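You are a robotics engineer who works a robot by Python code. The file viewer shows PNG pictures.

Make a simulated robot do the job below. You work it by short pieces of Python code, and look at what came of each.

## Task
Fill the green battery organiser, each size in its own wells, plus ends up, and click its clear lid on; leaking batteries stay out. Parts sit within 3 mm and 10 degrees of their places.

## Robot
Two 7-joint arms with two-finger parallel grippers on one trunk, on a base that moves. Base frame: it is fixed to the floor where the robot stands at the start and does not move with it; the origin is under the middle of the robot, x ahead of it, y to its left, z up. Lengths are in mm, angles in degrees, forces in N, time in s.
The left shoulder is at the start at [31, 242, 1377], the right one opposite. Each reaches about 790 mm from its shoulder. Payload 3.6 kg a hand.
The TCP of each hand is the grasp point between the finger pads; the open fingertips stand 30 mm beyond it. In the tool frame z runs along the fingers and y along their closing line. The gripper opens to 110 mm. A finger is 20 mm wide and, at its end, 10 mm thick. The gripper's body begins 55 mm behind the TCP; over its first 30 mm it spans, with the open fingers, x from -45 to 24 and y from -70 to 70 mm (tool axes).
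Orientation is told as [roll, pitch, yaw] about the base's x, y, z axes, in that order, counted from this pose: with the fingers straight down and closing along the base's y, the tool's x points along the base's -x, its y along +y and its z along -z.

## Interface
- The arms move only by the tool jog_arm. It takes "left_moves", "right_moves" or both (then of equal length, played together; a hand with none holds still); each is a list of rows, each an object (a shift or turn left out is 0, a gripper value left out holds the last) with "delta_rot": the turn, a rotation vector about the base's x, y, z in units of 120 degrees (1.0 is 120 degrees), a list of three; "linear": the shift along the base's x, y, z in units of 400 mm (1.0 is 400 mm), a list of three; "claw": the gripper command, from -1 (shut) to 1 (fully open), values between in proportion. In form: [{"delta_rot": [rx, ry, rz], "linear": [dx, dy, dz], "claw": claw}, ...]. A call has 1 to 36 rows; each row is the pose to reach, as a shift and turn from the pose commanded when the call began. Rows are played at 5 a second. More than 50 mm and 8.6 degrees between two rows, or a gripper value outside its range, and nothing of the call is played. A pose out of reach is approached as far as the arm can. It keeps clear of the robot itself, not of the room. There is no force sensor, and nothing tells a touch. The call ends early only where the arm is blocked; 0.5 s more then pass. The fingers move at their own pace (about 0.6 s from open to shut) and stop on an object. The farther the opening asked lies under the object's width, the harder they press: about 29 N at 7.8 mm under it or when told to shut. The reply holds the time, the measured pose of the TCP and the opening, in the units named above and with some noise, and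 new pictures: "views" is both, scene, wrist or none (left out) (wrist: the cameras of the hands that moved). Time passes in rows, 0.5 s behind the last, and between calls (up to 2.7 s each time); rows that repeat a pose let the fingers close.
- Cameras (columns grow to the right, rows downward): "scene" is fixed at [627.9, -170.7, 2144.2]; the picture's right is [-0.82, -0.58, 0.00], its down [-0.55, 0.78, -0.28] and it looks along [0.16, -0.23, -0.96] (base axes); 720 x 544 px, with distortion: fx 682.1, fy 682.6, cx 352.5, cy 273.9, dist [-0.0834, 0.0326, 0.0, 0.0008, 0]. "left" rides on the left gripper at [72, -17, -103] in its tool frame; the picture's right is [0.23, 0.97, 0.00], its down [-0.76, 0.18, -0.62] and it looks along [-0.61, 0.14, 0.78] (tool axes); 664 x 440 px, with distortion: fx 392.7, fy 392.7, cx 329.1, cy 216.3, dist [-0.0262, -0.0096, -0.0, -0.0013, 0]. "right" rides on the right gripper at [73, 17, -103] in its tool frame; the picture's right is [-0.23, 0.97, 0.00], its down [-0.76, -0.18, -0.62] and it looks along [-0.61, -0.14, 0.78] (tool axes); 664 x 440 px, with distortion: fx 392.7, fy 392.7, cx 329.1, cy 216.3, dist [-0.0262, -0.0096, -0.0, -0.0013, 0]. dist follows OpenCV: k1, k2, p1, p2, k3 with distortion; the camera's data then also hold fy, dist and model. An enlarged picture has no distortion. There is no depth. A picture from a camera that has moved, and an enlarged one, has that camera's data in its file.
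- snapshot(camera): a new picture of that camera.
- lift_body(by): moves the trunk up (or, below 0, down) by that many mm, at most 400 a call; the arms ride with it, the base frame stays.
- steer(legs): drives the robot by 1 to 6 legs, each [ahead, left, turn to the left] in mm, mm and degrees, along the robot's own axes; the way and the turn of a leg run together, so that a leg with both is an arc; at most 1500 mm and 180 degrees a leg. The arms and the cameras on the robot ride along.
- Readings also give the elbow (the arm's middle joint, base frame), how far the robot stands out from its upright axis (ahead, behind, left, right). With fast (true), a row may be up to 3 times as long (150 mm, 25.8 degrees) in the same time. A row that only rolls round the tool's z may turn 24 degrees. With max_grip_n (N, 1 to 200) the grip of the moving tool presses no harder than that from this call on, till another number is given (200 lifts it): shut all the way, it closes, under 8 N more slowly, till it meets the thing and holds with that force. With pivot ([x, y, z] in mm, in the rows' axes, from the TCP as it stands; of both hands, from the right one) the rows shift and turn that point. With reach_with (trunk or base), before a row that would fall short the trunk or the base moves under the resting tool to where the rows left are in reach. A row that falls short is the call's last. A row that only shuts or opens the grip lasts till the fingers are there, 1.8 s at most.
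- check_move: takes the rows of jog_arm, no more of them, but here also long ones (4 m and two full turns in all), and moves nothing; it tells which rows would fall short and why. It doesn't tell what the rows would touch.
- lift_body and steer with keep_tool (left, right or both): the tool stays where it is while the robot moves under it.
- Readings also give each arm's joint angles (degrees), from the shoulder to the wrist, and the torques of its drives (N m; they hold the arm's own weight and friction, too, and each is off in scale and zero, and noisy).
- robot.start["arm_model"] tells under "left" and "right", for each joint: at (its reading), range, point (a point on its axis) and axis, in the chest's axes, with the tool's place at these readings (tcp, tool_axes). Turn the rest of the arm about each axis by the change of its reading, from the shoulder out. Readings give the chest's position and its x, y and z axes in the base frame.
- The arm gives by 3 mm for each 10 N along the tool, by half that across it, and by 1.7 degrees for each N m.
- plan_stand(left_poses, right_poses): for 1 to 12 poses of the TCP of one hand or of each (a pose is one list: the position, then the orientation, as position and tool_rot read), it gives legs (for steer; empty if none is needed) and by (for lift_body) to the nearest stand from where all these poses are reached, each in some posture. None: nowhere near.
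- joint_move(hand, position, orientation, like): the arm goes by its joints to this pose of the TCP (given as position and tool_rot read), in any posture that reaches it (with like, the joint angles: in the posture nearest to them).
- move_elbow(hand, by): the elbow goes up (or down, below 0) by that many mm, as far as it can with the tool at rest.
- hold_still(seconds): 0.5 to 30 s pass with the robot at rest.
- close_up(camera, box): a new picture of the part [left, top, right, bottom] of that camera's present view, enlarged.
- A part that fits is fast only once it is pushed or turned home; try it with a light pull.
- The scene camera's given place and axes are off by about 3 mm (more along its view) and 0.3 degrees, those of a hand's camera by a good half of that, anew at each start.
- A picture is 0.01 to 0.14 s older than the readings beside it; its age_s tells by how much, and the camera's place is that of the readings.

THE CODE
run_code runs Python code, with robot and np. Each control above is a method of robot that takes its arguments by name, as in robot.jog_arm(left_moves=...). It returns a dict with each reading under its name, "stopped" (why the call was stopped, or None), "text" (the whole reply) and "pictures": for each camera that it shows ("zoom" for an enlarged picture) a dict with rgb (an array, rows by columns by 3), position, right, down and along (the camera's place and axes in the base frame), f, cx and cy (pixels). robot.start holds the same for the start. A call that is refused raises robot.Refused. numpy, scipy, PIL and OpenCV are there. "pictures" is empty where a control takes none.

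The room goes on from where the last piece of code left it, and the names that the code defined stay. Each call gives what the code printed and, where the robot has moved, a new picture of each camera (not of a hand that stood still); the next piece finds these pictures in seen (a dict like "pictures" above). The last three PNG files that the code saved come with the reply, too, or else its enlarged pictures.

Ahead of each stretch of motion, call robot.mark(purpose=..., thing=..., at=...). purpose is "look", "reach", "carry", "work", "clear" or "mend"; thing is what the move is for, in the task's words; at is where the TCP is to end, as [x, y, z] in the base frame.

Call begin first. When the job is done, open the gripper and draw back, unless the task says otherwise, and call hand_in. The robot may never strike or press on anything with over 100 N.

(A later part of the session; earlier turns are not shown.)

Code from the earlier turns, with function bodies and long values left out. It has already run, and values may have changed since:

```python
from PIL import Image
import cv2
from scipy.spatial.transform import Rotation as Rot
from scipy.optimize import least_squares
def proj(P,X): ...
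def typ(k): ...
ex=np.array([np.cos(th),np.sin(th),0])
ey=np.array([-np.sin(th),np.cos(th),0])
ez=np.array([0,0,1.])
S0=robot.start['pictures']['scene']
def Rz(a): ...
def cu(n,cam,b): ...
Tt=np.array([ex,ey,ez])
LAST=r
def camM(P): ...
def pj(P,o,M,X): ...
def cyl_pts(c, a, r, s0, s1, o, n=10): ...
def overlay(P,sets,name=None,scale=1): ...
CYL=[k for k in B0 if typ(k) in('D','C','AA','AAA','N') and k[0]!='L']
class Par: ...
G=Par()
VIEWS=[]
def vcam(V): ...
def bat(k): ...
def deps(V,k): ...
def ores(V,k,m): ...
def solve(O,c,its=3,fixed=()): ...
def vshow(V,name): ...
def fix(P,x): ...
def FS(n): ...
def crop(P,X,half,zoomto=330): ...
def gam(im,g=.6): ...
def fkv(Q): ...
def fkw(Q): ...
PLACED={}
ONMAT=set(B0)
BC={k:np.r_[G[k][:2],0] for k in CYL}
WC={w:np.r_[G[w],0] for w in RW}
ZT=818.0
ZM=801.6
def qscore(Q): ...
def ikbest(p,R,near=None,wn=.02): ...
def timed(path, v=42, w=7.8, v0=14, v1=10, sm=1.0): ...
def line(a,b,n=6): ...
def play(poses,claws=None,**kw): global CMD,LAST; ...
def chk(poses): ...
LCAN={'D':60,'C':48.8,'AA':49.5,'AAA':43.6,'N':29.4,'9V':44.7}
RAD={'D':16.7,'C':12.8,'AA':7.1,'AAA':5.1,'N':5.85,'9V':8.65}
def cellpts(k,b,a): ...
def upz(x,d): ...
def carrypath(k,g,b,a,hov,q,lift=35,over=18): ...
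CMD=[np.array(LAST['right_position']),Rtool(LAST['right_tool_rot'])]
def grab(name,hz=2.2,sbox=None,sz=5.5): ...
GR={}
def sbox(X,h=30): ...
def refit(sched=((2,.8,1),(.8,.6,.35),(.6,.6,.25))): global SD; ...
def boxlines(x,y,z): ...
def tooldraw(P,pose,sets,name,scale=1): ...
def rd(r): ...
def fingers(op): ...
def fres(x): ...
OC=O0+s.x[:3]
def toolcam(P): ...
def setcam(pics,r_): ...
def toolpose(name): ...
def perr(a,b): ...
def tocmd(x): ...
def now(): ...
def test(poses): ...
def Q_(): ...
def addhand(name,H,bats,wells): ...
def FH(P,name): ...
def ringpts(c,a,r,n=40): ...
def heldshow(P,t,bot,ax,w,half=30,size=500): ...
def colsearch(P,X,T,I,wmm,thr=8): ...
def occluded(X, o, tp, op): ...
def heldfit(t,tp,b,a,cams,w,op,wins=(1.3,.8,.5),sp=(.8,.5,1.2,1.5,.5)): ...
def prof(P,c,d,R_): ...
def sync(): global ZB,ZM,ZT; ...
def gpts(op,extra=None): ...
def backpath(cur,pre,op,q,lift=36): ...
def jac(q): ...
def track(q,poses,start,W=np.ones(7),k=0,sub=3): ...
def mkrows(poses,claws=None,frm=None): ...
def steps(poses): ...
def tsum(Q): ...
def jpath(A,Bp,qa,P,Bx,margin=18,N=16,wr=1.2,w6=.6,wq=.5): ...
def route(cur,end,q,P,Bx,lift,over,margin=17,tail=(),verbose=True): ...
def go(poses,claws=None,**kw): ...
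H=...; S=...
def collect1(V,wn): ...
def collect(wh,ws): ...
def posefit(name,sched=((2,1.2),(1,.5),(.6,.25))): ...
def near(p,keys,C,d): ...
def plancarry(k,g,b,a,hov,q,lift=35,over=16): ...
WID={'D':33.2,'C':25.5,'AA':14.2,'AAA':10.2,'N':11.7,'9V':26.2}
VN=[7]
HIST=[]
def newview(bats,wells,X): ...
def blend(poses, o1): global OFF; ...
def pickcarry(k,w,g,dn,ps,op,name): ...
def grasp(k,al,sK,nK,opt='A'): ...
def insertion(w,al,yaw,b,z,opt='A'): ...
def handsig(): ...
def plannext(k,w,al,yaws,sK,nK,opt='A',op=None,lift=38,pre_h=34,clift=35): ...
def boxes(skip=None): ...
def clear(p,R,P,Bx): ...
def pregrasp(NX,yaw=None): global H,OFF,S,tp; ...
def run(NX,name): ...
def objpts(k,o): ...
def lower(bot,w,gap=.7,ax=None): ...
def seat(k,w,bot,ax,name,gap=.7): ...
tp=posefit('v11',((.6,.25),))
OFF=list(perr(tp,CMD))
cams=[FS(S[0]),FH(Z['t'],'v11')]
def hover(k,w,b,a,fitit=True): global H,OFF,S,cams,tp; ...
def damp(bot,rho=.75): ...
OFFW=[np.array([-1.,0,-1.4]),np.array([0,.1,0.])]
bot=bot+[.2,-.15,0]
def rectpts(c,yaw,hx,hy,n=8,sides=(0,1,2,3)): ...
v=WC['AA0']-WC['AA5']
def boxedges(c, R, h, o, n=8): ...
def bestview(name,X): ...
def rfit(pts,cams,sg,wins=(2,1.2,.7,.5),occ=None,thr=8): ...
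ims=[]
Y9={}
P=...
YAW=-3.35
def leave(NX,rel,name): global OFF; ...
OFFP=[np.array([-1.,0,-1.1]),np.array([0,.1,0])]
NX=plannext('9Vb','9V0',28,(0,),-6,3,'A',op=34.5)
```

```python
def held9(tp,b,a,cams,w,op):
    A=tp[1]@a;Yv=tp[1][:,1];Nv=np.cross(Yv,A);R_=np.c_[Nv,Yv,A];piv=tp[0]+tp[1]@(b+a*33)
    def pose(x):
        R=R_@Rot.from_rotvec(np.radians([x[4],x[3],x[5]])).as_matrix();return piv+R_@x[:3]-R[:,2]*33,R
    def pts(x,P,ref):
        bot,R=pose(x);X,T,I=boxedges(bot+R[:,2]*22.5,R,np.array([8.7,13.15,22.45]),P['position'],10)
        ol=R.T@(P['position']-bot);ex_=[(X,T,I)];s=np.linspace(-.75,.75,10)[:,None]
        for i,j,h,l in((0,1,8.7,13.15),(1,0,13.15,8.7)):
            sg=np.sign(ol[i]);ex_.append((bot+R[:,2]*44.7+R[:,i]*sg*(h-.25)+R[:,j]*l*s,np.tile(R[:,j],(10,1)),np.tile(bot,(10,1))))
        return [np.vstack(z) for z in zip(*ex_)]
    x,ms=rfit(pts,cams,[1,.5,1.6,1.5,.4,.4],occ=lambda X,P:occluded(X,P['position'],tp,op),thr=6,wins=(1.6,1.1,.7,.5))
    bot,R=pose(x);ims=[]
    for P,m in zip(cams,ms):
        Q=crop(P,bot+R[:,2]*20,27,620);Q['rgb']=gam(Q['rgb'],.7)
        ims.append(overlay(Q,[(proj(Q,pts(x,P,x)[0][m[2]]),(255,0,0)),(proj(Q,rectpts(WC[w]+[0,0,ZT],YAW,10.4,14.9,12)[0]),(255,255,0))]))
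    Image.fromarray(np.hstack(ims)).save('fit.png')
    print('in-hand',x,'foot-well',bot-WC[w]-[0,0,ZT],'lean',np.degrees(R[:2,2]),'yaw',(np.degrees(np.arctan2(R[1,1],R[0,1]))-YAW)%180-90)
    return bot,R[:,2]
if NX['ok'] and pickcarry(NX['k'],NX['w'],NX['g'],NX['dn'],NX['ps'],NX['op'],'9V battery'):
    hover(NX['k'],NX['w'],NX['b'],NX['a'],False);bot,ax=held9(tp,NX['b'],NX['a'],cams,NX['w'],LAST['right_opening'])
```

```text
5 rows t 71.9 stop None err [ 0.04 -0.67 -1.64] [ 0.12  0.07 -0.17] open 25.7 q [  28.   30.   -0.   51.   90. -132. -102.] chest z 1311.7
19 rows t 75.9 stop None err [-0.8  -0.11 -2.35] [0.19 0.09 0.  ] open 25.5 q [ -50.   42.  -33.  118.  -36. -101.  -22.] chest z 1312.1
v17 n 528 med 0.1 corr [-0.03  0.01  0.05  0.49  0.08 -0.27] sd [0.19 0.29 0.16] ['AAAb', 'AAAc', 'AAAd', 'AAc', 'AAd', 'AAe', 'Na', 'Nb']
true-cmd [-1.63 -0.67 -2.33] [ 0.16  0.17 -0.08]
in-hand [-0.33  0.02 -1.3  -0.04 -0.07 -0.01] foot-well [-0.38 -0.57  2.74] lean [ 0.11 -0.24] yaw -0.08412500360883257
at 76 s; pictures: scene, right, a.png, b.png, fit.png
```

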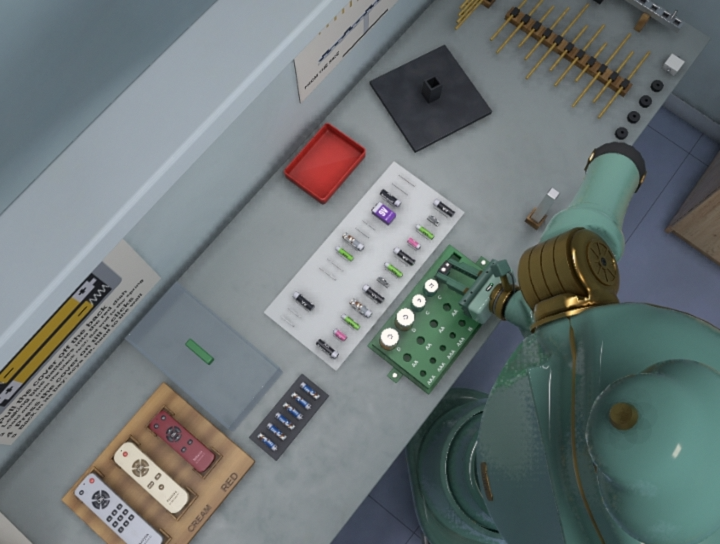

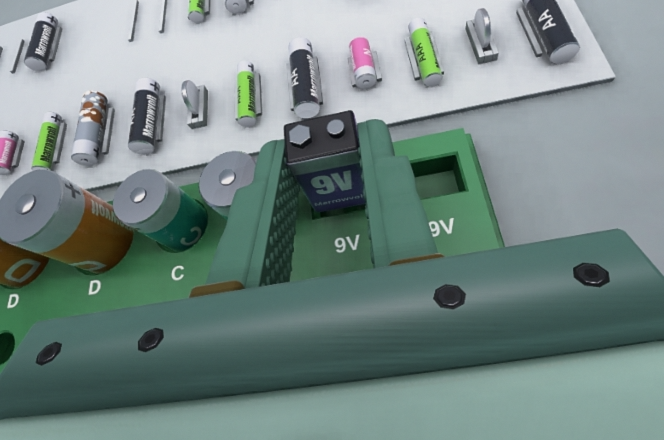

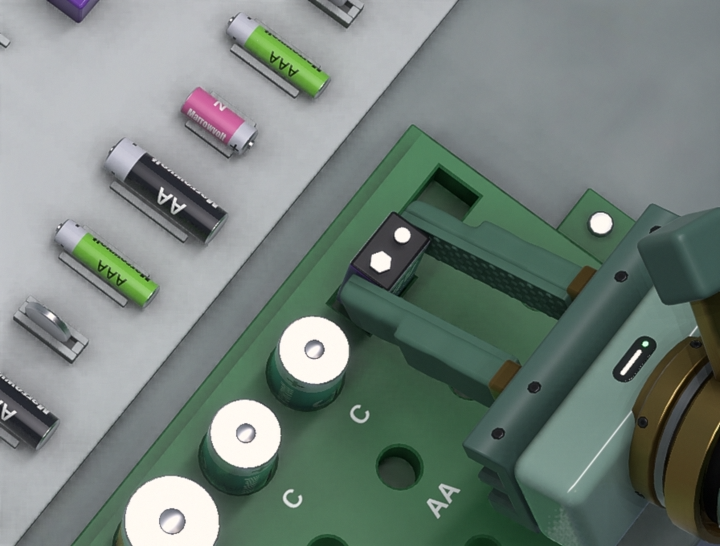

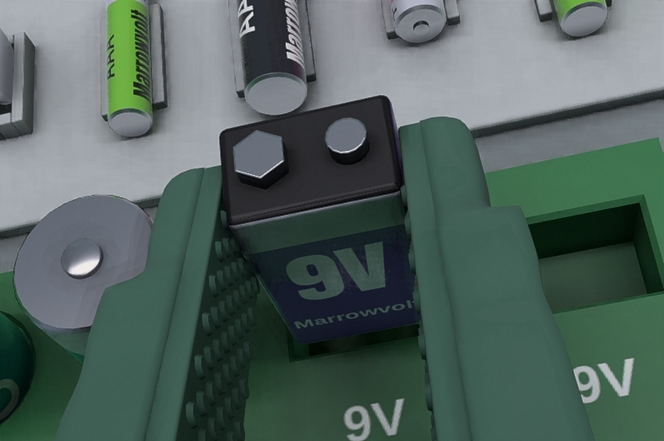

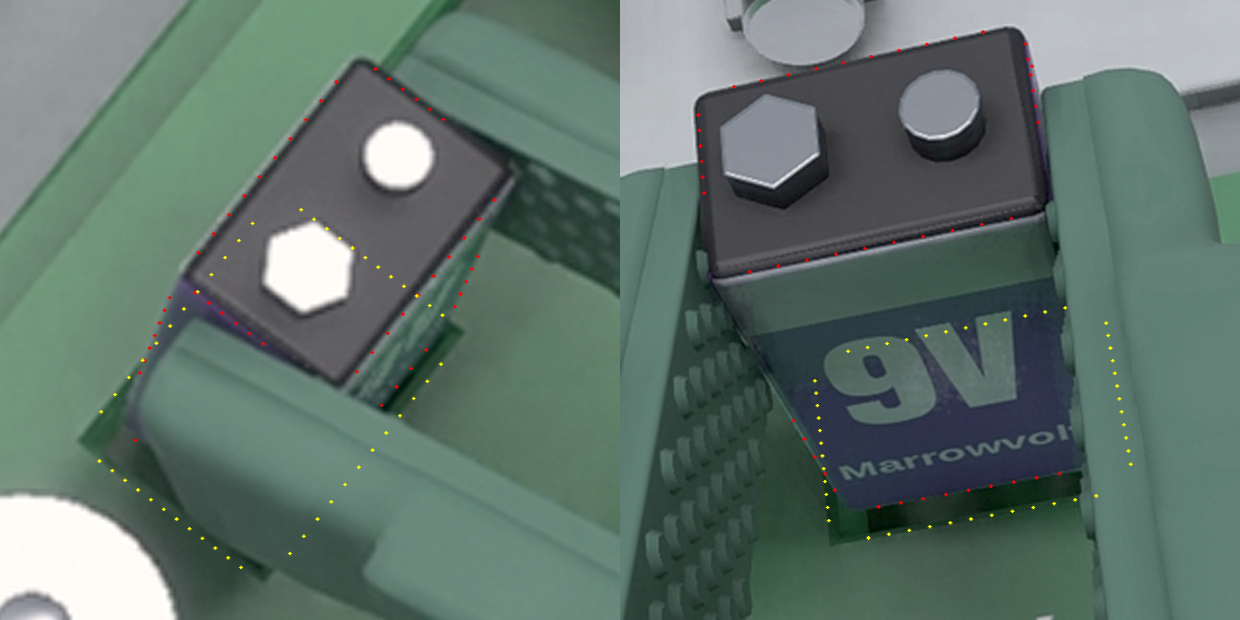

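```python
def slip(NX,h_nm,s_nm):
    t=typ(NX['k']);A=GR[h_nm]['full'];B_=GR[s_nm]['full'];top=NX['b']+NX['a']*LCAN[t];u,v=proj(toolcam(A),top)[0].round().astype(int)
    h=int(max(9,RAD[t]*392/np.linalg.norm(top-OC)*1.0));f=lambda P:cv2.cvtColor(P['rgb'],cv2.COLOR_RGB2GRAY).astype(np.float32)
    T=f(A)[v-h:v+h,u-h:u+h];Im=f(B_)[v-h-12:v+h+12,u-h-12:u+h+12];m=cv2.matchTemplate(Im,T,cv2.TM_CCOEFF_NORMED);j,i=np.unravel_index(m.argmax(),m.shape)
    print('slip px',i-12,j-12,'ncc',m.max().round(2));return max(abs(i-12),abs(j-12)),m.max()
def finish(NX,bot,ax,name,rho=.6):
    hn='v%d'%VN[0];d=seat(NX['k'],NX['w'],damp(bot,rho),ax,name);s,n=slip(NX,hn,'v%d'%VN[0])
    Image.fromarray(GR['v%d'%VN[0]]['full']['rgb']).save('seat.png')
    return np.abs(d).max()<2.2 and s<=3 and n>.6
def pregrasp(NX,yaw=None):
    global OFF,S,H,tp
    k=NX['k'];nm,H,S=newview(near(BC[k],[x for x in CYL if x in ONMAT],BC,150),[],WC[list(PLACED)[-1]]+[0,0,840])
    tp=posefit(nm);o=list(perr(tp,CMD));HIST.append((nm,k,o));OFF=[OFFP[0]+.6*(o[0]-OFFP[0]),OFFP[1]+.6*(o[1]-OFFP[1])]
    g,b,a=grasp(k,NX['al'],NX['sK'],NX['nK'],NX['opt']);dn=timed([now()]+line(now(),g),v1=8)
    hov=insertion(NX['w'],NX['al'],NX['yaw'] if yaw is None else yaw,b,ZT+6,NX['opt']);ps,Qt=plancarry(k,g,b,a,hov,track(Q_(),dn,now())[-1],NX['clift'])
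    msg=test(dn+ps+[upz(hov,-21)]);print(msg[:250]);NX.update(g=g,b=b,a=a,dn=dn,ps=ps,ok=msg.startswith('every'))
    Image.fromarray(S[0]['rgb']).save('a.png')
    F=GR[nm]['full'];setcam([F],LAST);F=FH(F,nm)
    sets=[(proj(F,X@g[1].T+g[0]),(255,0,0)) for X,_ in fingers(NX['op'])]
    Image.fromarray(overlay(F,sets,scale=2)[:520,300:1000]).save('b.png')
if finish(NX,bot,None,'9V battery'):
    NX=plannext('9Va','9V1',28,(0,),-7,3,'A',op=34.5)
    leave(NX,30,'second 9V battery');pregrasp(NX)
```

```text
6 rows t 77.6 stop None err [-0.63 -1.21 -0.21] [0.15 0.19 0.01] open 25.5 q [-48.  41. -34. 115. -36. -99. -21.] chest z 1312.1
v18 n 412 med 0.09 corr [-0.03  0.04  0.04  0.02  0.5  -0.21] sd [0.22 0.28 0.18] ['AAAb', 'AAAc', 'AAAd', 'AAc', 'AAd', 'AAe', 'Na']
true-cmd [-2.   -0.89 -1.06] [ 0.14  0.29 -0.04]
seat error [-0.37 -0.23  1.26]
slip px 0 0 ncc 0.95
rows 17 clear [2, 8, 17, 27, 37, 30, 24, 19, 17, 21, 25, 24, 24, 23, 25, 27, 20] tracked end [   0.   57.   -8.   58.  112. -111. -124.] min margin [ 14.  65. 114.  14.  45.  52.  48.] q6max -91
grasp clearance [2.15]
rows 20 clear [8, 23, 24, 23, 25, 22, 21, 24, 24, 18, 17, 18, 16, 18, 21, 18, 17, 14, 6, 4] tracked end [ -43.   52.  -46.  111.  -26. -110.   -4.] min margin [ 16.  73. 101.  17.  46.  50.  51.] q6max -103
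 yaw 0 every row is in reach
18 rows t 81.8 stop None err [-0.38  1.2  -0.31] [-0.01 -0.1  -0.05] open 34.5 q [  -7.   63.   -5.   67.  119. -111. -118.] chest z 1312.0
v19 n 316 med 0.1 corr [-0.01 -0.05  0.02  0.47 -0.32 -0.  ] sd [0.21 0.22 0.11] ['AAAa', 'AAa', 'AAc', 'AAd', 'Na']
true-cmd [-1.12  0.94 -0.42] [ 0.03 -0.09 -0.14]
rows 20 clear [8, 23, 25, 24, 25, 23, 19, 17, 17, 21, 18, 18, 17, 17, 17, 21, 17, 11, 7, 4] tracked end [ -40.   53.  -51.  112.  -22. -114.   -1.] min margin [21. 76. 96. 21. 46. 46. 51.] q6max -109
every row is in reach
at 82 s; pictures: scene, right, seat.png, a.png, b.png
```

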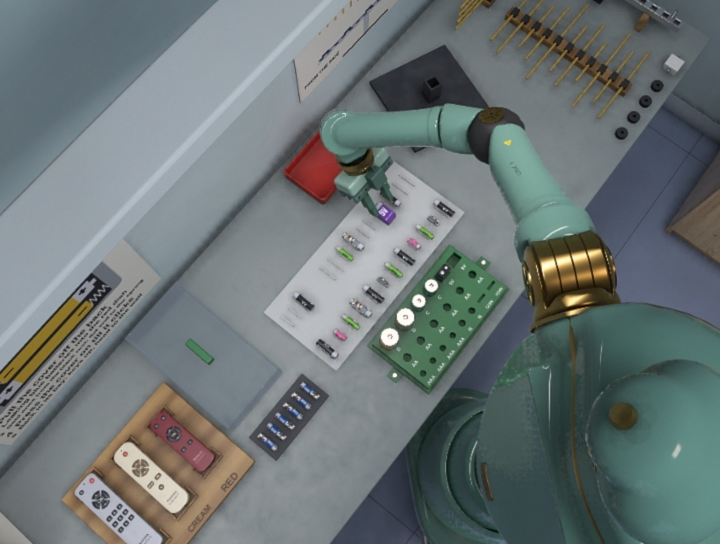

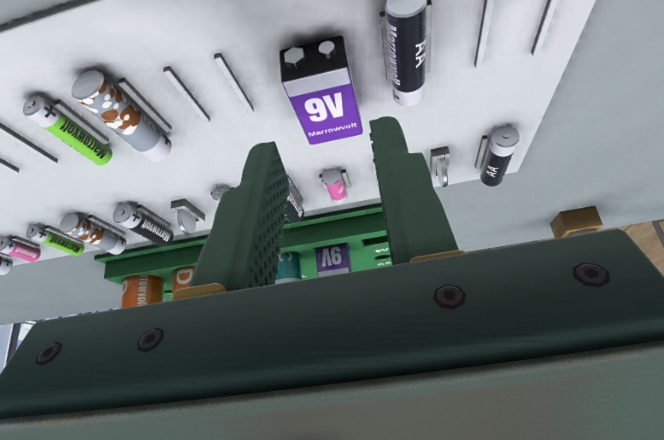

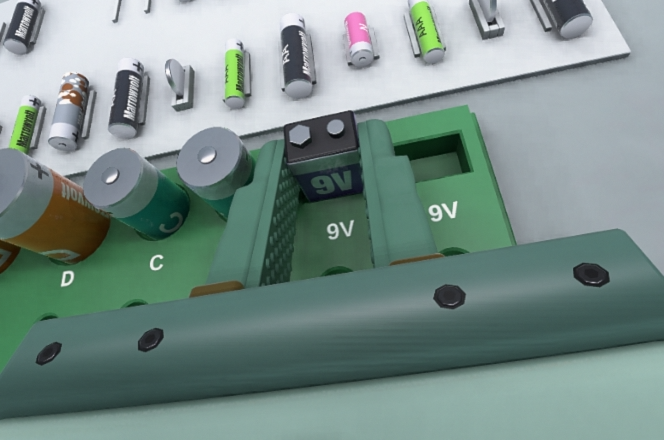

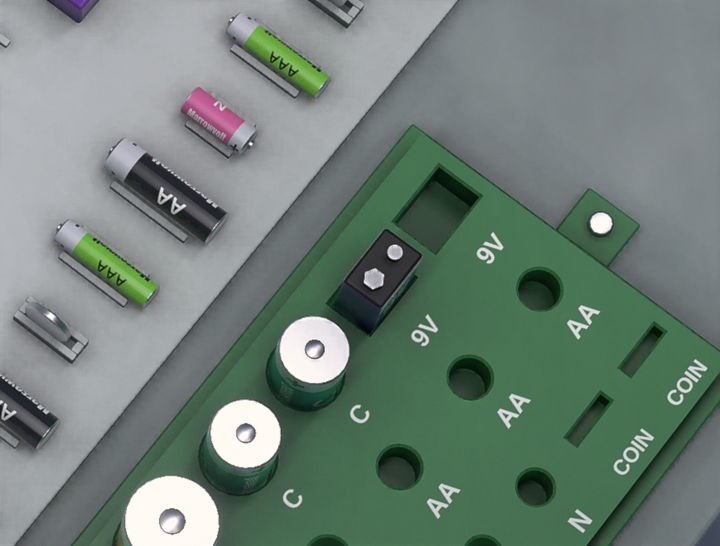

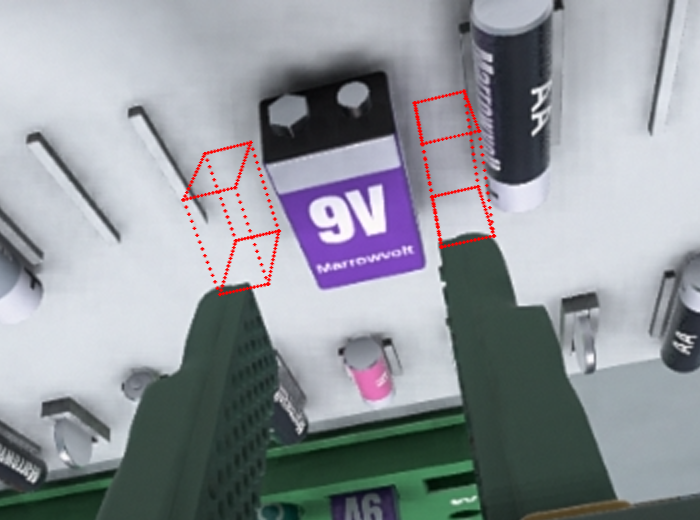

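```python
BC['9Va']=BC['9Va']+ey*.9
def replan(NX):
    k=NX['k'];g,b,a=grasp(k,NX['al'],NX['sK'],NX['nK'],NX['opt']);dn=timed([now()]+line(now(),g),v1=8)
    hov=insertion(NX['w'],NX['al'],NX['yaw'],b,ZT+6,NX['opt']);ps,Qt=plancarry(k,g,b,a,hov,track(Q_(),dn,now())[-1],NX['clift'])
    msg=test(dn+ps+[upz(hov,-21)]);print(msg[:250]);NX.update(g=g,b=b,a=a,dn=dn,ps=ps,ok=msg.startswith('every'))
OFFW=[np.array([-1.4,-.4,-1.4]),np.array([0.05,.15,0.])]
replan(NX)
if NX['ok'] and pickcarry(NX['k'],NX['w'],NX['g'],NX['dn'],NX['ps'],NX['op'],'second 9V battery'):
    hover(NX['k'],NX['w'],NX['b'],NX['a'],False);bot,ax=held9(tp,NX['b'],NX['a'],cams,NX['w'],LAST['right_opening'])
```

```text
rows 21 clear [9, 23, 24, 24, 19, 18, 17, 17, 17, 17, 21, 28, 23, 16, 17, 19, 22, 18, 11, 7, 4] tracked end [ -40.   54.  -52.  112.  -22. -115.   -0.] min margin [22. 76. 95. 21. 46. 45. 51.] q6max -109
every row is in reach
5 rows t 83.2 stop None err [-0.91 -0.73 -1.2 ] [ 0.02 -0.01  0.37] open 25.3 q [   0.   58.   -8.   59.  113. -110. -124.] chest z 1312.0
21 rows t 87.9 stop None err [-0.88  0.67 -0.75] [ 0.1   0.15 -0.06] open 25.3 q [ -43.   55.  -49.  117.  -22. -117.   -1.] chest z 1314.1
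v20 n 476 med 0.13 corr [-0.05 -0.03  0.01  0.13  0.3  -0.43] sd [0.23 0.31 0.18] ['AAAb', 'AAAc', 'AAAd', 'AAc', 'AAd', 'AAe', 'Na']
true-cmd [-2.02  0.92 -1.1 ] [ 0.14  0.17 -0.06]
in-hand [ 0.62  0.02  0.09 -0.02 -0.18 -0.04] foot-well [-1.27  1.49  6.38] lean [ 0.03 -0.27] yaw -0.10023561264183911
at 88 s; pictures: scene, right, a.png, b.png, fit.png
```

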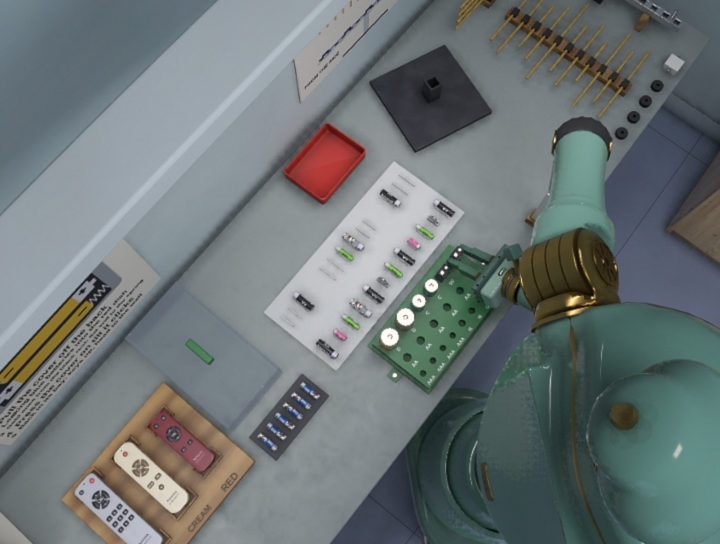

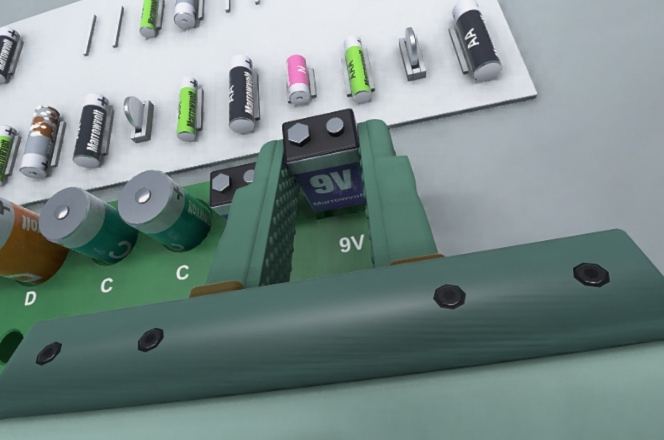

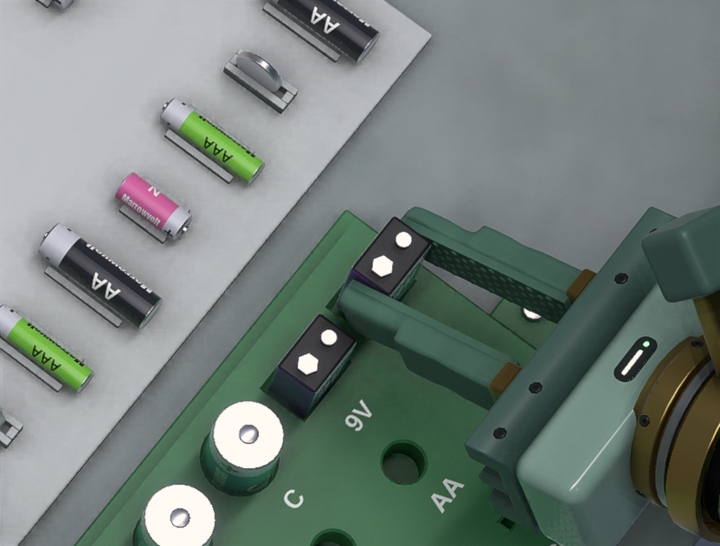

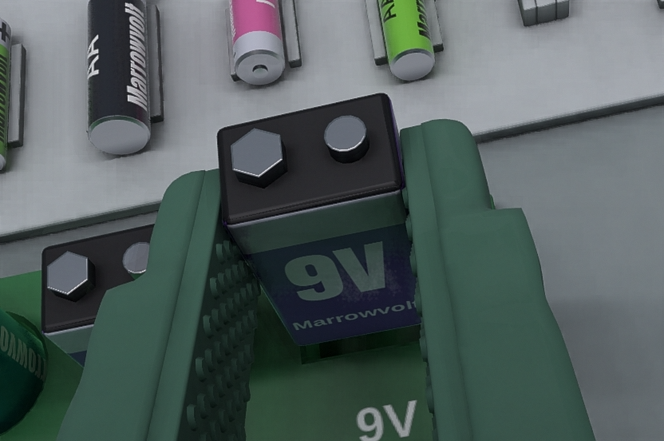

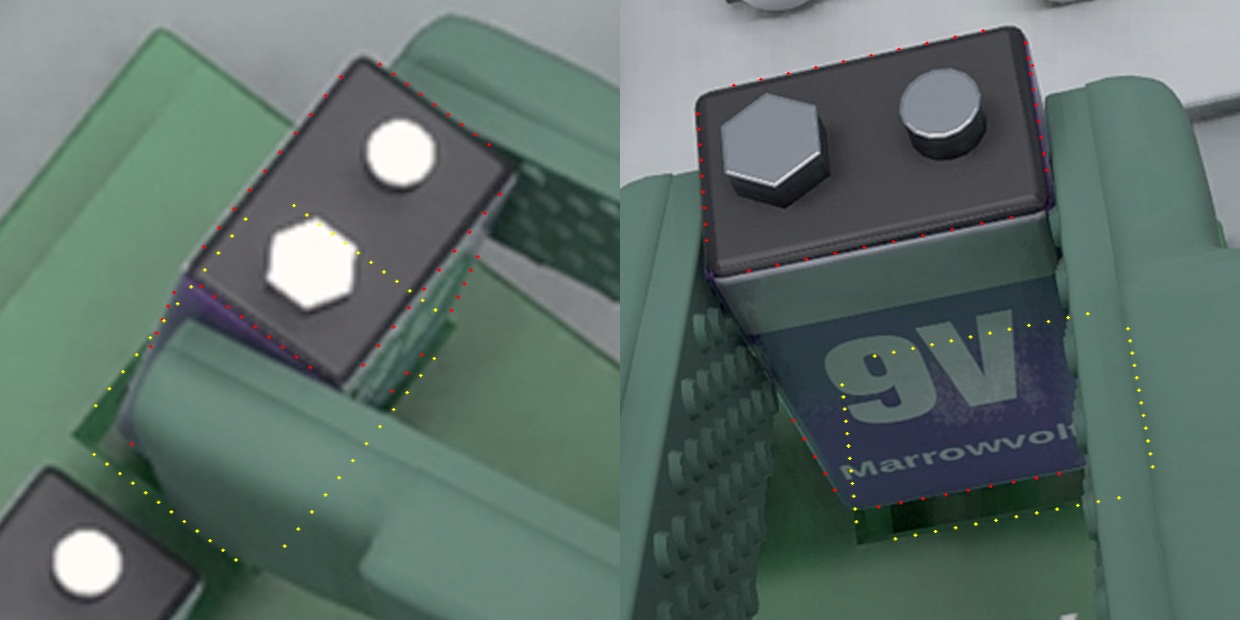

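```python
ok=finish(NX,bot,None,'second 9V battery',.65);print(ok)
if ok: NX=plannext('AAf','AA0',45,(65,80,95),-7,3,'B',op=23)
```

```text
6 rows t 89.5 stop None err [-0.83 -1.   -1.47] [0.1  0.15 0.04] open 25.3 q [ -41.   53.  -50.  111.  -23. -113.   -1.] chest z 1314.1
v21 n 360 med 0.13 corr [-0.01 -0.12 -0.01 -0.04  0.28 -0.61] sd [0.27 0.29 0.19] ['AAAb', 'AAAc', 'AAc', 'AAd', 'AAe', 'Na']
true-cmd [-1.43 -0.32 -1.16] [0.25 0.2  0.08]
seat error [ 0.6  -1.24 -0.06]
slip px 0 0 ncc 1.0
True
rows 12 clear [2, 9, 20, 27, 29, 18, 18, 22, 21, 31, 30, 24] tracked end [   3.   29.  -47.  106.   10. -110.  -45.] min margin [ 21.  52.  98.  16. 142.  46. 125.] q6max -110
grasp clearance [9.25]
rows 22 clear [12, 26, 26, 25, 22, 21, 21, 22, 22, 22, 22, 21, 21, 21, 23, 25, 27, 19, 15, 16, 16, 5] tracked end [-54.  19.  -0. 127.  26. -28.  -4.] min margin [  9.  42. 101.  10. 135.  48. 125.] q6max -28
 yaw 65 every row is in reach
rows 21 clear [12, 26, 30, 25, 22, 18, 17, 20, 20, 19, 18, 17, 18, 18, 18, 17, 16, 17, 15, 16, 5] tracked end [-52.  19.   7. 125.  63. -39. -40.] min margin [ 12.  42. 101.  12. 101.  48. 125.] q6max -39
 yaw 80 every row is in reach
rows 20 clear [11, 26, 29, 25, 21, 18, 18, 20, 19, 19, 17, 18, 17, 17, 17, 18, 17, 13, 13, 5] tracked end [-48.  26.   9. 122.  80. -49. -53.] min margin [ 15.  49. 101.  15.  84.  48. 119.] q6max -49
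 yaw 95 every row is in reach
at 89 s; pictures: scene, right, a.png, seat.png
```

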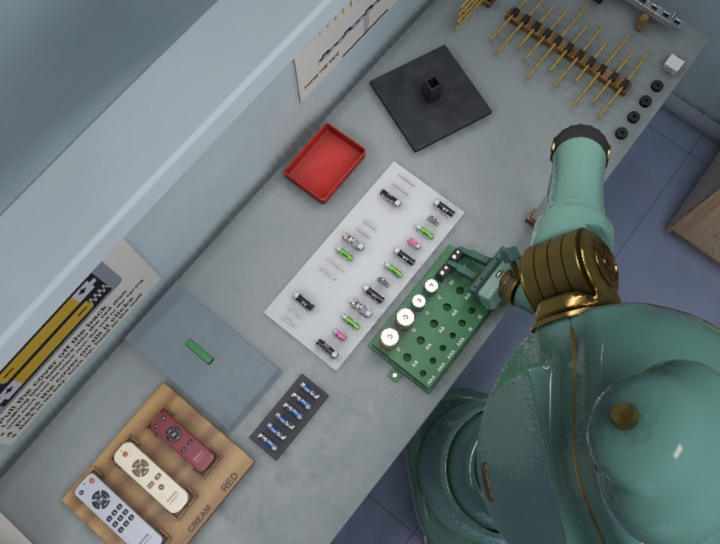

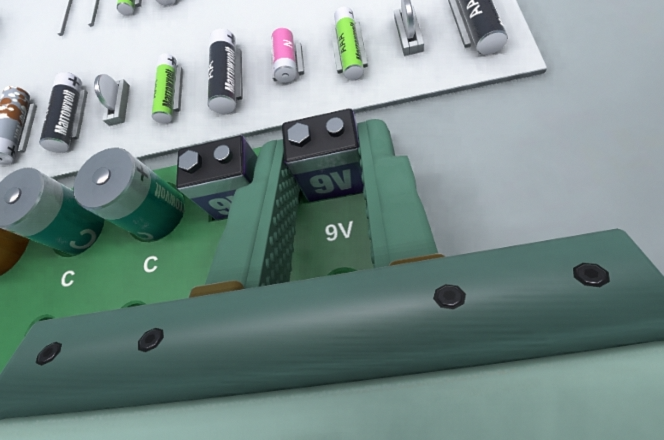

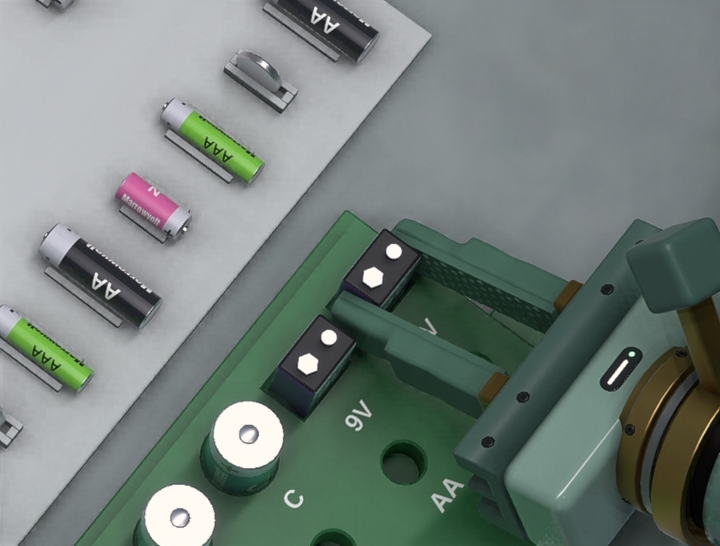

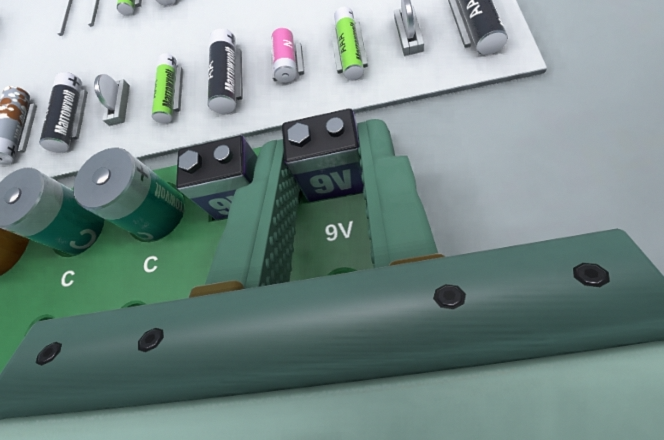

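```python
def plancarry(k,g,b,a,hov,q,lift=35,over=18):
    t=typ(k);wd=WID[t];se=upz(hov,-22);Bx=boxes(k);P=gpts(wd+5)
    d1=clear(se[0][None],se[1][None],P,Bx[2:])[0].min();d2=clear(se[0][None],se[1][None],P,Bx[:2])[0].min();print('  seated clearance: cells %.1f organiser %.1f'%(d1,d2))
    ps,Qt=route(g,upz(hov,4),q,gpts(wd,cellpts(k,b,a)),Bx,lift,over-4,tail=[hov,se])
    return ps+[hov],Qt
NX=plannext('AAf','AA0',45,(90,),-7,3,'B',op=23)
leave(NX,29.5,'AA battery');pregrasp(NX)
```

```text
rows 12 clear [2, 9, 20, 27, 29, 18, 18, 22, 21, 31, 30, 24] tracked end [   3.   29.  -47.  106.   10. -110.  -45.] min margin [ 21.  52.  98.  16. 142.  46. 125.] q6max -110
grasp clearance [9.25]
  seated clearance: cells 7.5 organiser 11.4
rows 20 clear [12, 26, 30, 25, 21, 17, 16, 21, 19, 18, 17, 18, 18, 18, 17, 17, 18, 14, 14, 9] tracked end [-49.  25.   8. 122.  75. -44. -49.] min margin [ 14.  48. 101.  14.  89.  48. 123.] q6max -44
 yaw 90 every row is in reach
13 rows t 92.5 stop None err [ 0.22 -0.01 -2.61] [-0.    0.1   0.25] open 22.2 q [   2.   29.  -44.  113.   13. -116.  -48.] chest z 1311.5
v22 n 327 med 0.06 corr [-0.03  0.03  0.03  0.35  0.36 -0.5 ] sd [0.29 0.28 0.27] ['AAAd', 'AAe', 'AAf', 'Nb']
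true-cmd [-0.75  0.04 -2.51] [-0.02  0.12  0.08]
  seated clearance: cells 7.5 organiser 12.4
rows 20 clear [12, 26, 29, 24, 21, 18, 18, 20, 19, 18, 17, 19, 18, 17, 17, 19, 17, 15, 15, 10] tracked end [-49.  26.   7. 122.  75. -44. -49.] min margin [ 13.  49. 101.  13.  89.  48. 123.] q6max -44
every row is in reach
at 92 s; pictures: scene, right, a.png, b.png
```

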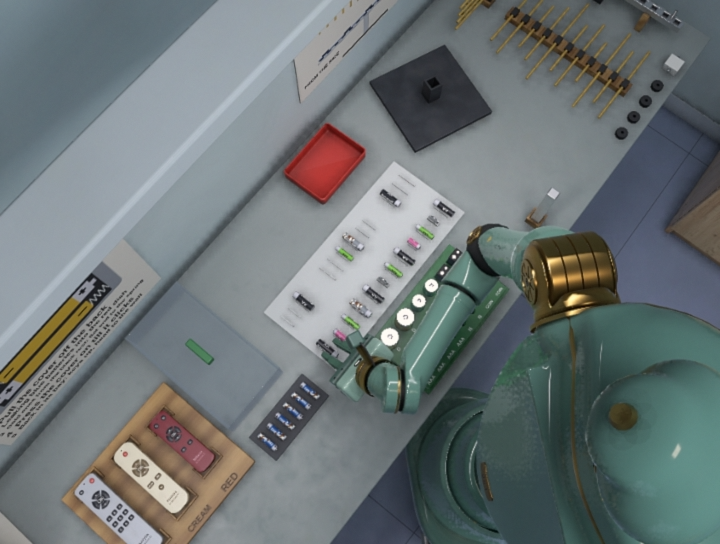

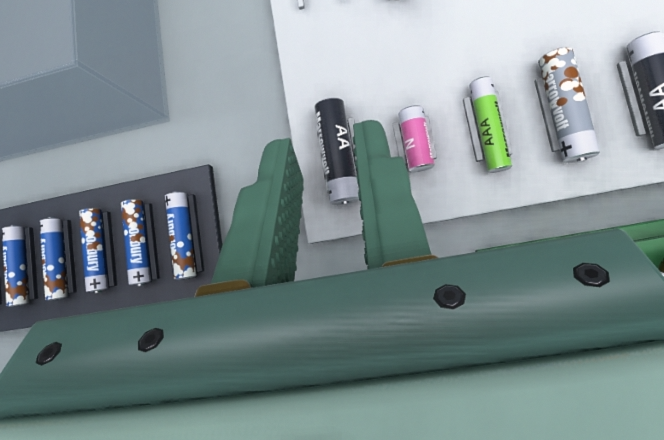

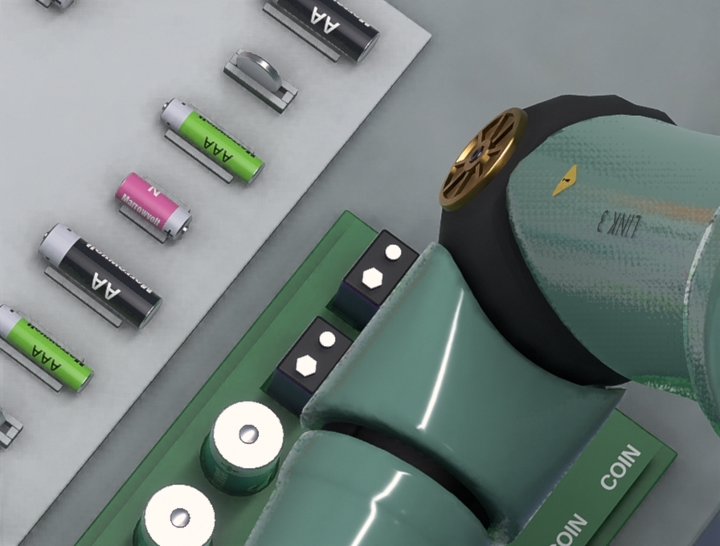

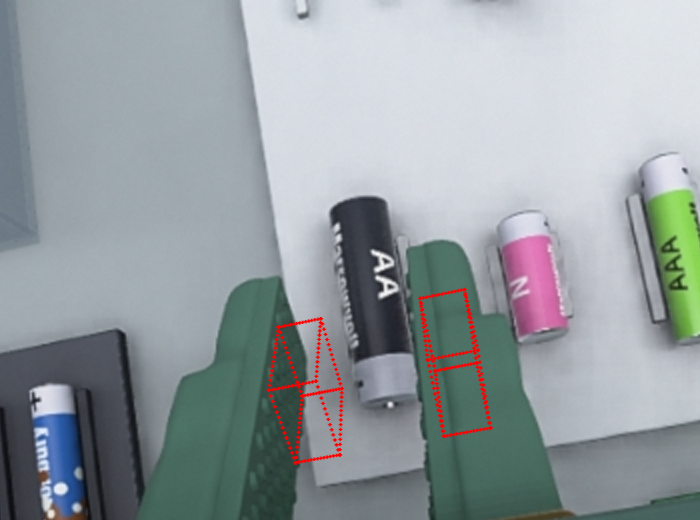

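```python
print('elbow',LAST['right_elbow'])
def pickcarry(k,w,g,dn,ps,op,name):
    global OFF,GP
    t=typ(k);robot.mark(purpose='reach',thing=name,at=g[0].tolist())
    r=go(dn,[op]*len(dn))
    nm,H,S=newview(near(BC[k],[x for x in CYL if x in ONMAT],BC,150),[],BC[k]+[0,0,815]);GP=posefit(nm);o=list(perr(GP,CMD));HIST.append((nm,'grasp'+k,o))
    K=np.array([10 if NX['opt']=='A' else -10,0,30.]);e=Tt@((GP[0]+GP[1]@K)-(g[0]+g[1]@K));print('fingertip error',e)
    Image.fromarray(GR[nm]['full']['rgb']).save('grasp.png')
    rows=[g];cl=[max(0,WID[t]-8.5)]
    if abs(e[1])>1.2 or e[2]>.9 or e[2]<-1.3 or abs(e[0])>2:
        if np.abs(e).max()>4: print('LARGE ERROR');return False
        OFF=[OFF[0]+.85*(Tt.T@e),OFF[1]];rows=[g,g,g];cl=[op,op]+cl;print('corrected')
    r=go(rows,cl)
    if not -1.8<r['right_opening']-WID[t]<.8: print('ODD OPENING');return False
    robot.mark(purpose='carry',thing=name+' to its well',at=ps[-1][0].tolist())
    ONMAT.discard(k);go(blend(ps,OFFW));return True
bot,ax=run(NX,'AA battery')
```

```text
elbow [648.7, -612.7, 1027.0]
3 rows t 93.4 stop None err [-0.84  1.02 -2.75] [-0.01  0.11  0.3 ] open 22.2 q [   3.   29.  -47.  106.   10. -110.  -46.] chest z 1311.5
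v23 n 266 med 0.07 corr [ 0.01  0.02  0.05  0.37 -0.17 -0.38] sd [0.25 0.24 0.25] ['AAAd', 'AAf', 'Nb']
true-cmd [-1.33 -0.01 -2.23] [-0.06  0.12  0.11]
fingertip error [-0.48 -0.08 -0.29]
1 rows t 94.0 stop None err [-0.84  1.02 -2.75] [-0.01  0.11  0.3 ] open 12.9 q [   3.   29.  -47.  106.   10. -110.  -46.] chest z 1311.5
21 rows t 98.6 stop None err [-0.89  0.99 -1.74] [ 0.23 -0.14  0.17] open 13.1 q [-51.  22.  12. 127.  75. -50. -46.] chest z 1311.5
v24 n 89 med 0.08 corr [ 0.05 -0.12  0.05 -0.29 -0.17 -1.11] sd [0.3  0.28 0.25] ['AA1', 'AAA0', 'AAA1', 'AAAd']
true-cmd [-1.11 -0.32 -1.7 ] [ 0.18 -0.09  0.04]
in-hand x [ 0.36  0.03 -0.25 -2.61 -0.46 -0.07 -0.09] foot-well [0.29 2.29 5.56] lean deg [ 0.07 -2.76]
in-hand x [ 0.09 -0.14 -1.31 -2.3   0.03 -0.07 -0.07  0.23  0.02] foot-well [0.77 1.8  4.49] lean deg [-0.4  -2.42]
at 99 s; pictures: scene, right, grasp.png, a.png, fit.png
```

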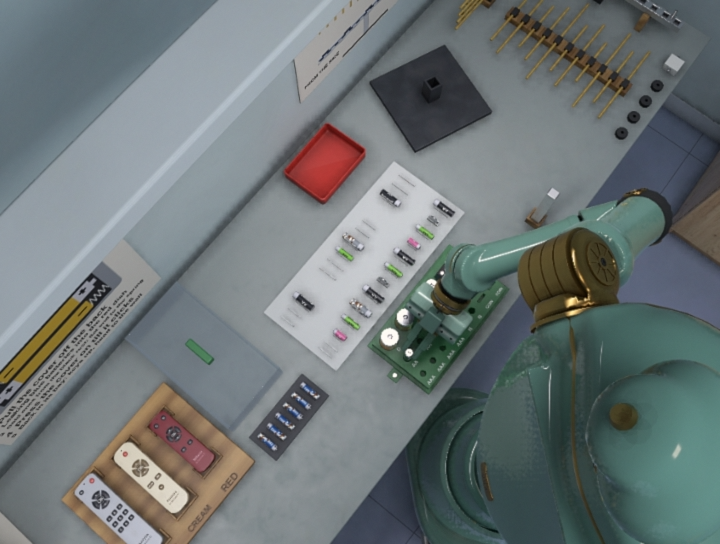

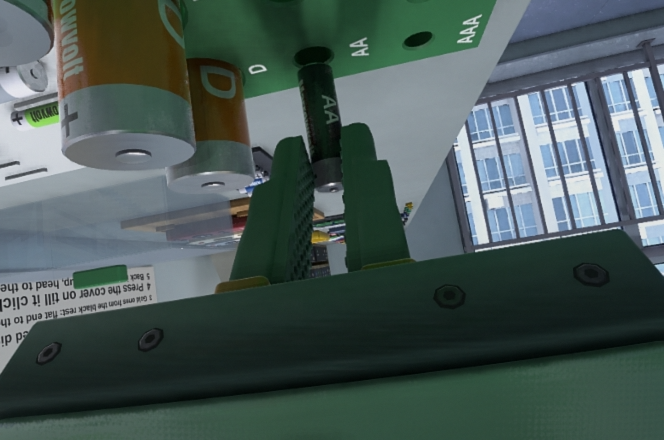

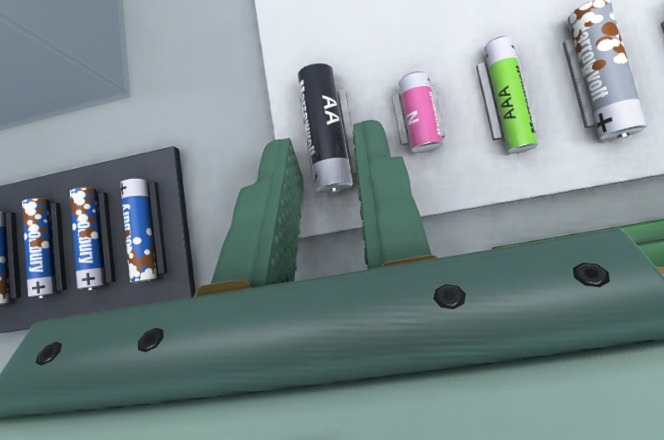

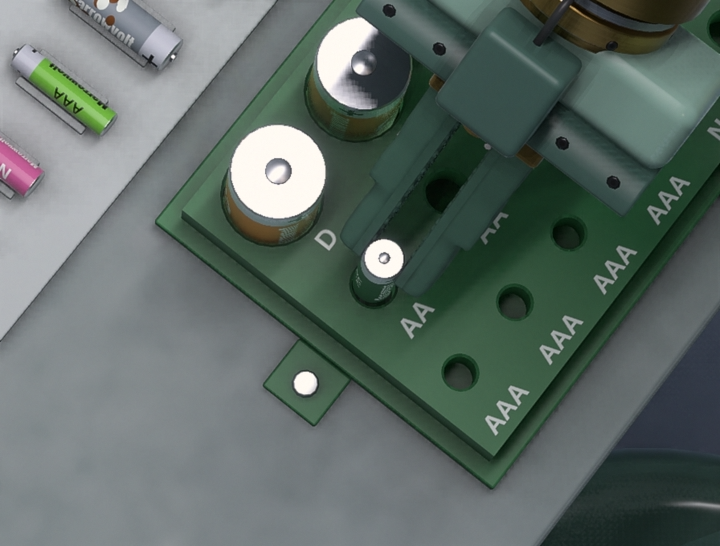

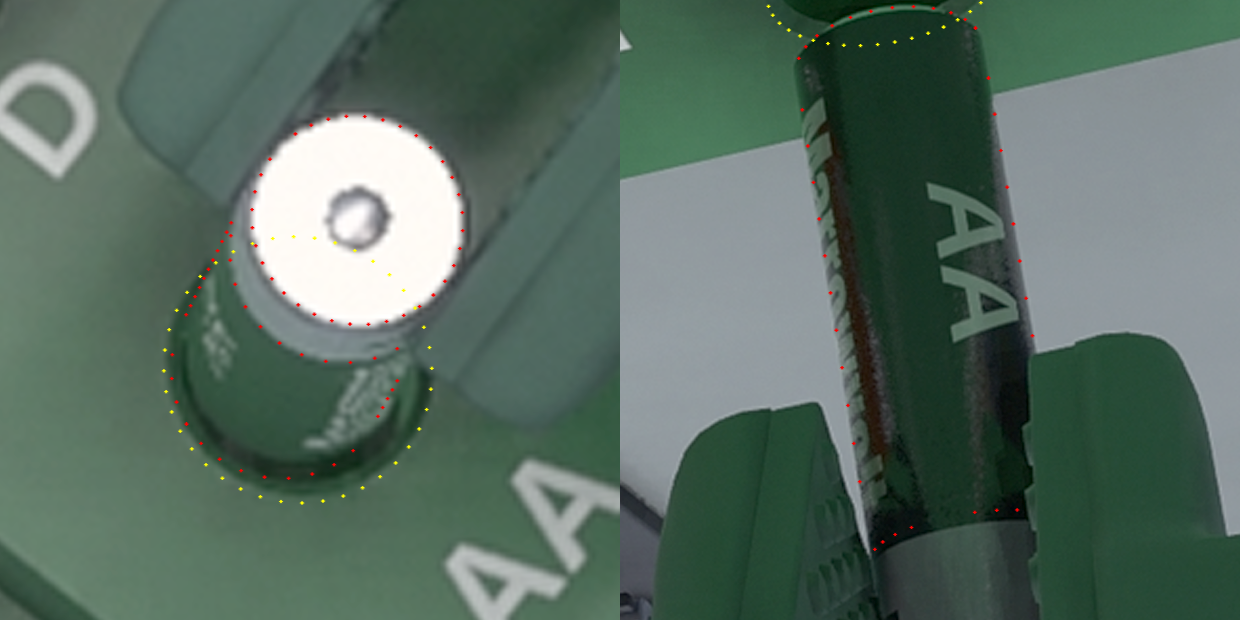

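```python
def stretch(im,lo=1,hi=92,g=.8):
    a,b=np.percentile(im,[lo,hi]);return (255*np.clip((im-a)/(b-a),0,1)**g).astype(np.uint8)
def footview(w,t,cands,half=13):
    X=WC[w]+[0,0,ZT+3];u,v=proj(S0,X)[0];Ps=FS(cu('fs','scene',[u-40,v-30,u+40,v+30]))
    nm='v%d'%VN[0];F=GR[nm]['full'];setcam([F],LAST);u,v=proj(FH(F,nm),X)[0];P=cu('fh','right',[u-55,max(0,v-36),u+55,max(0,v-36)+73]);setcam([P],LAST);Ph=FH(P,nm)
    ims=[]
    for P in(Ps,Ph):
        Q=crop(P,X,half,620);Q['rgb']=stretch(Q['rgb'].astype(float),1,80)
        sets=[(proj(Q,ringpts(WC[w]+[0,0,ZT],ez,RAD[t]+1.65)[0]),(255,255,0))]
        for (bo,ax_),c in zip(cands,((255,0,0),(0,255,255))): sets.append((proj(Q,cyl_pts(bo,ax_,RAD[t],.5,.8+G['t'+t][1],Q['position'],14)[0]),c))
        ims.append(overlay(Q,sets))
    Image.fromarray(np.hstack(ims)).save('foot.png');return Ps,Ph
b0=tp[0]+tp[1]@NX['b'];a0=tp[1]@NX['a'];print(b0-WC['AA0']-[0,0,ZT])
Ps,Ph=footview('AA0','AA',[(bot,ax),(b0,a0)])
```

```text
[0.51 0.21 5.76]
at 99 s; pictures: foot.png
```

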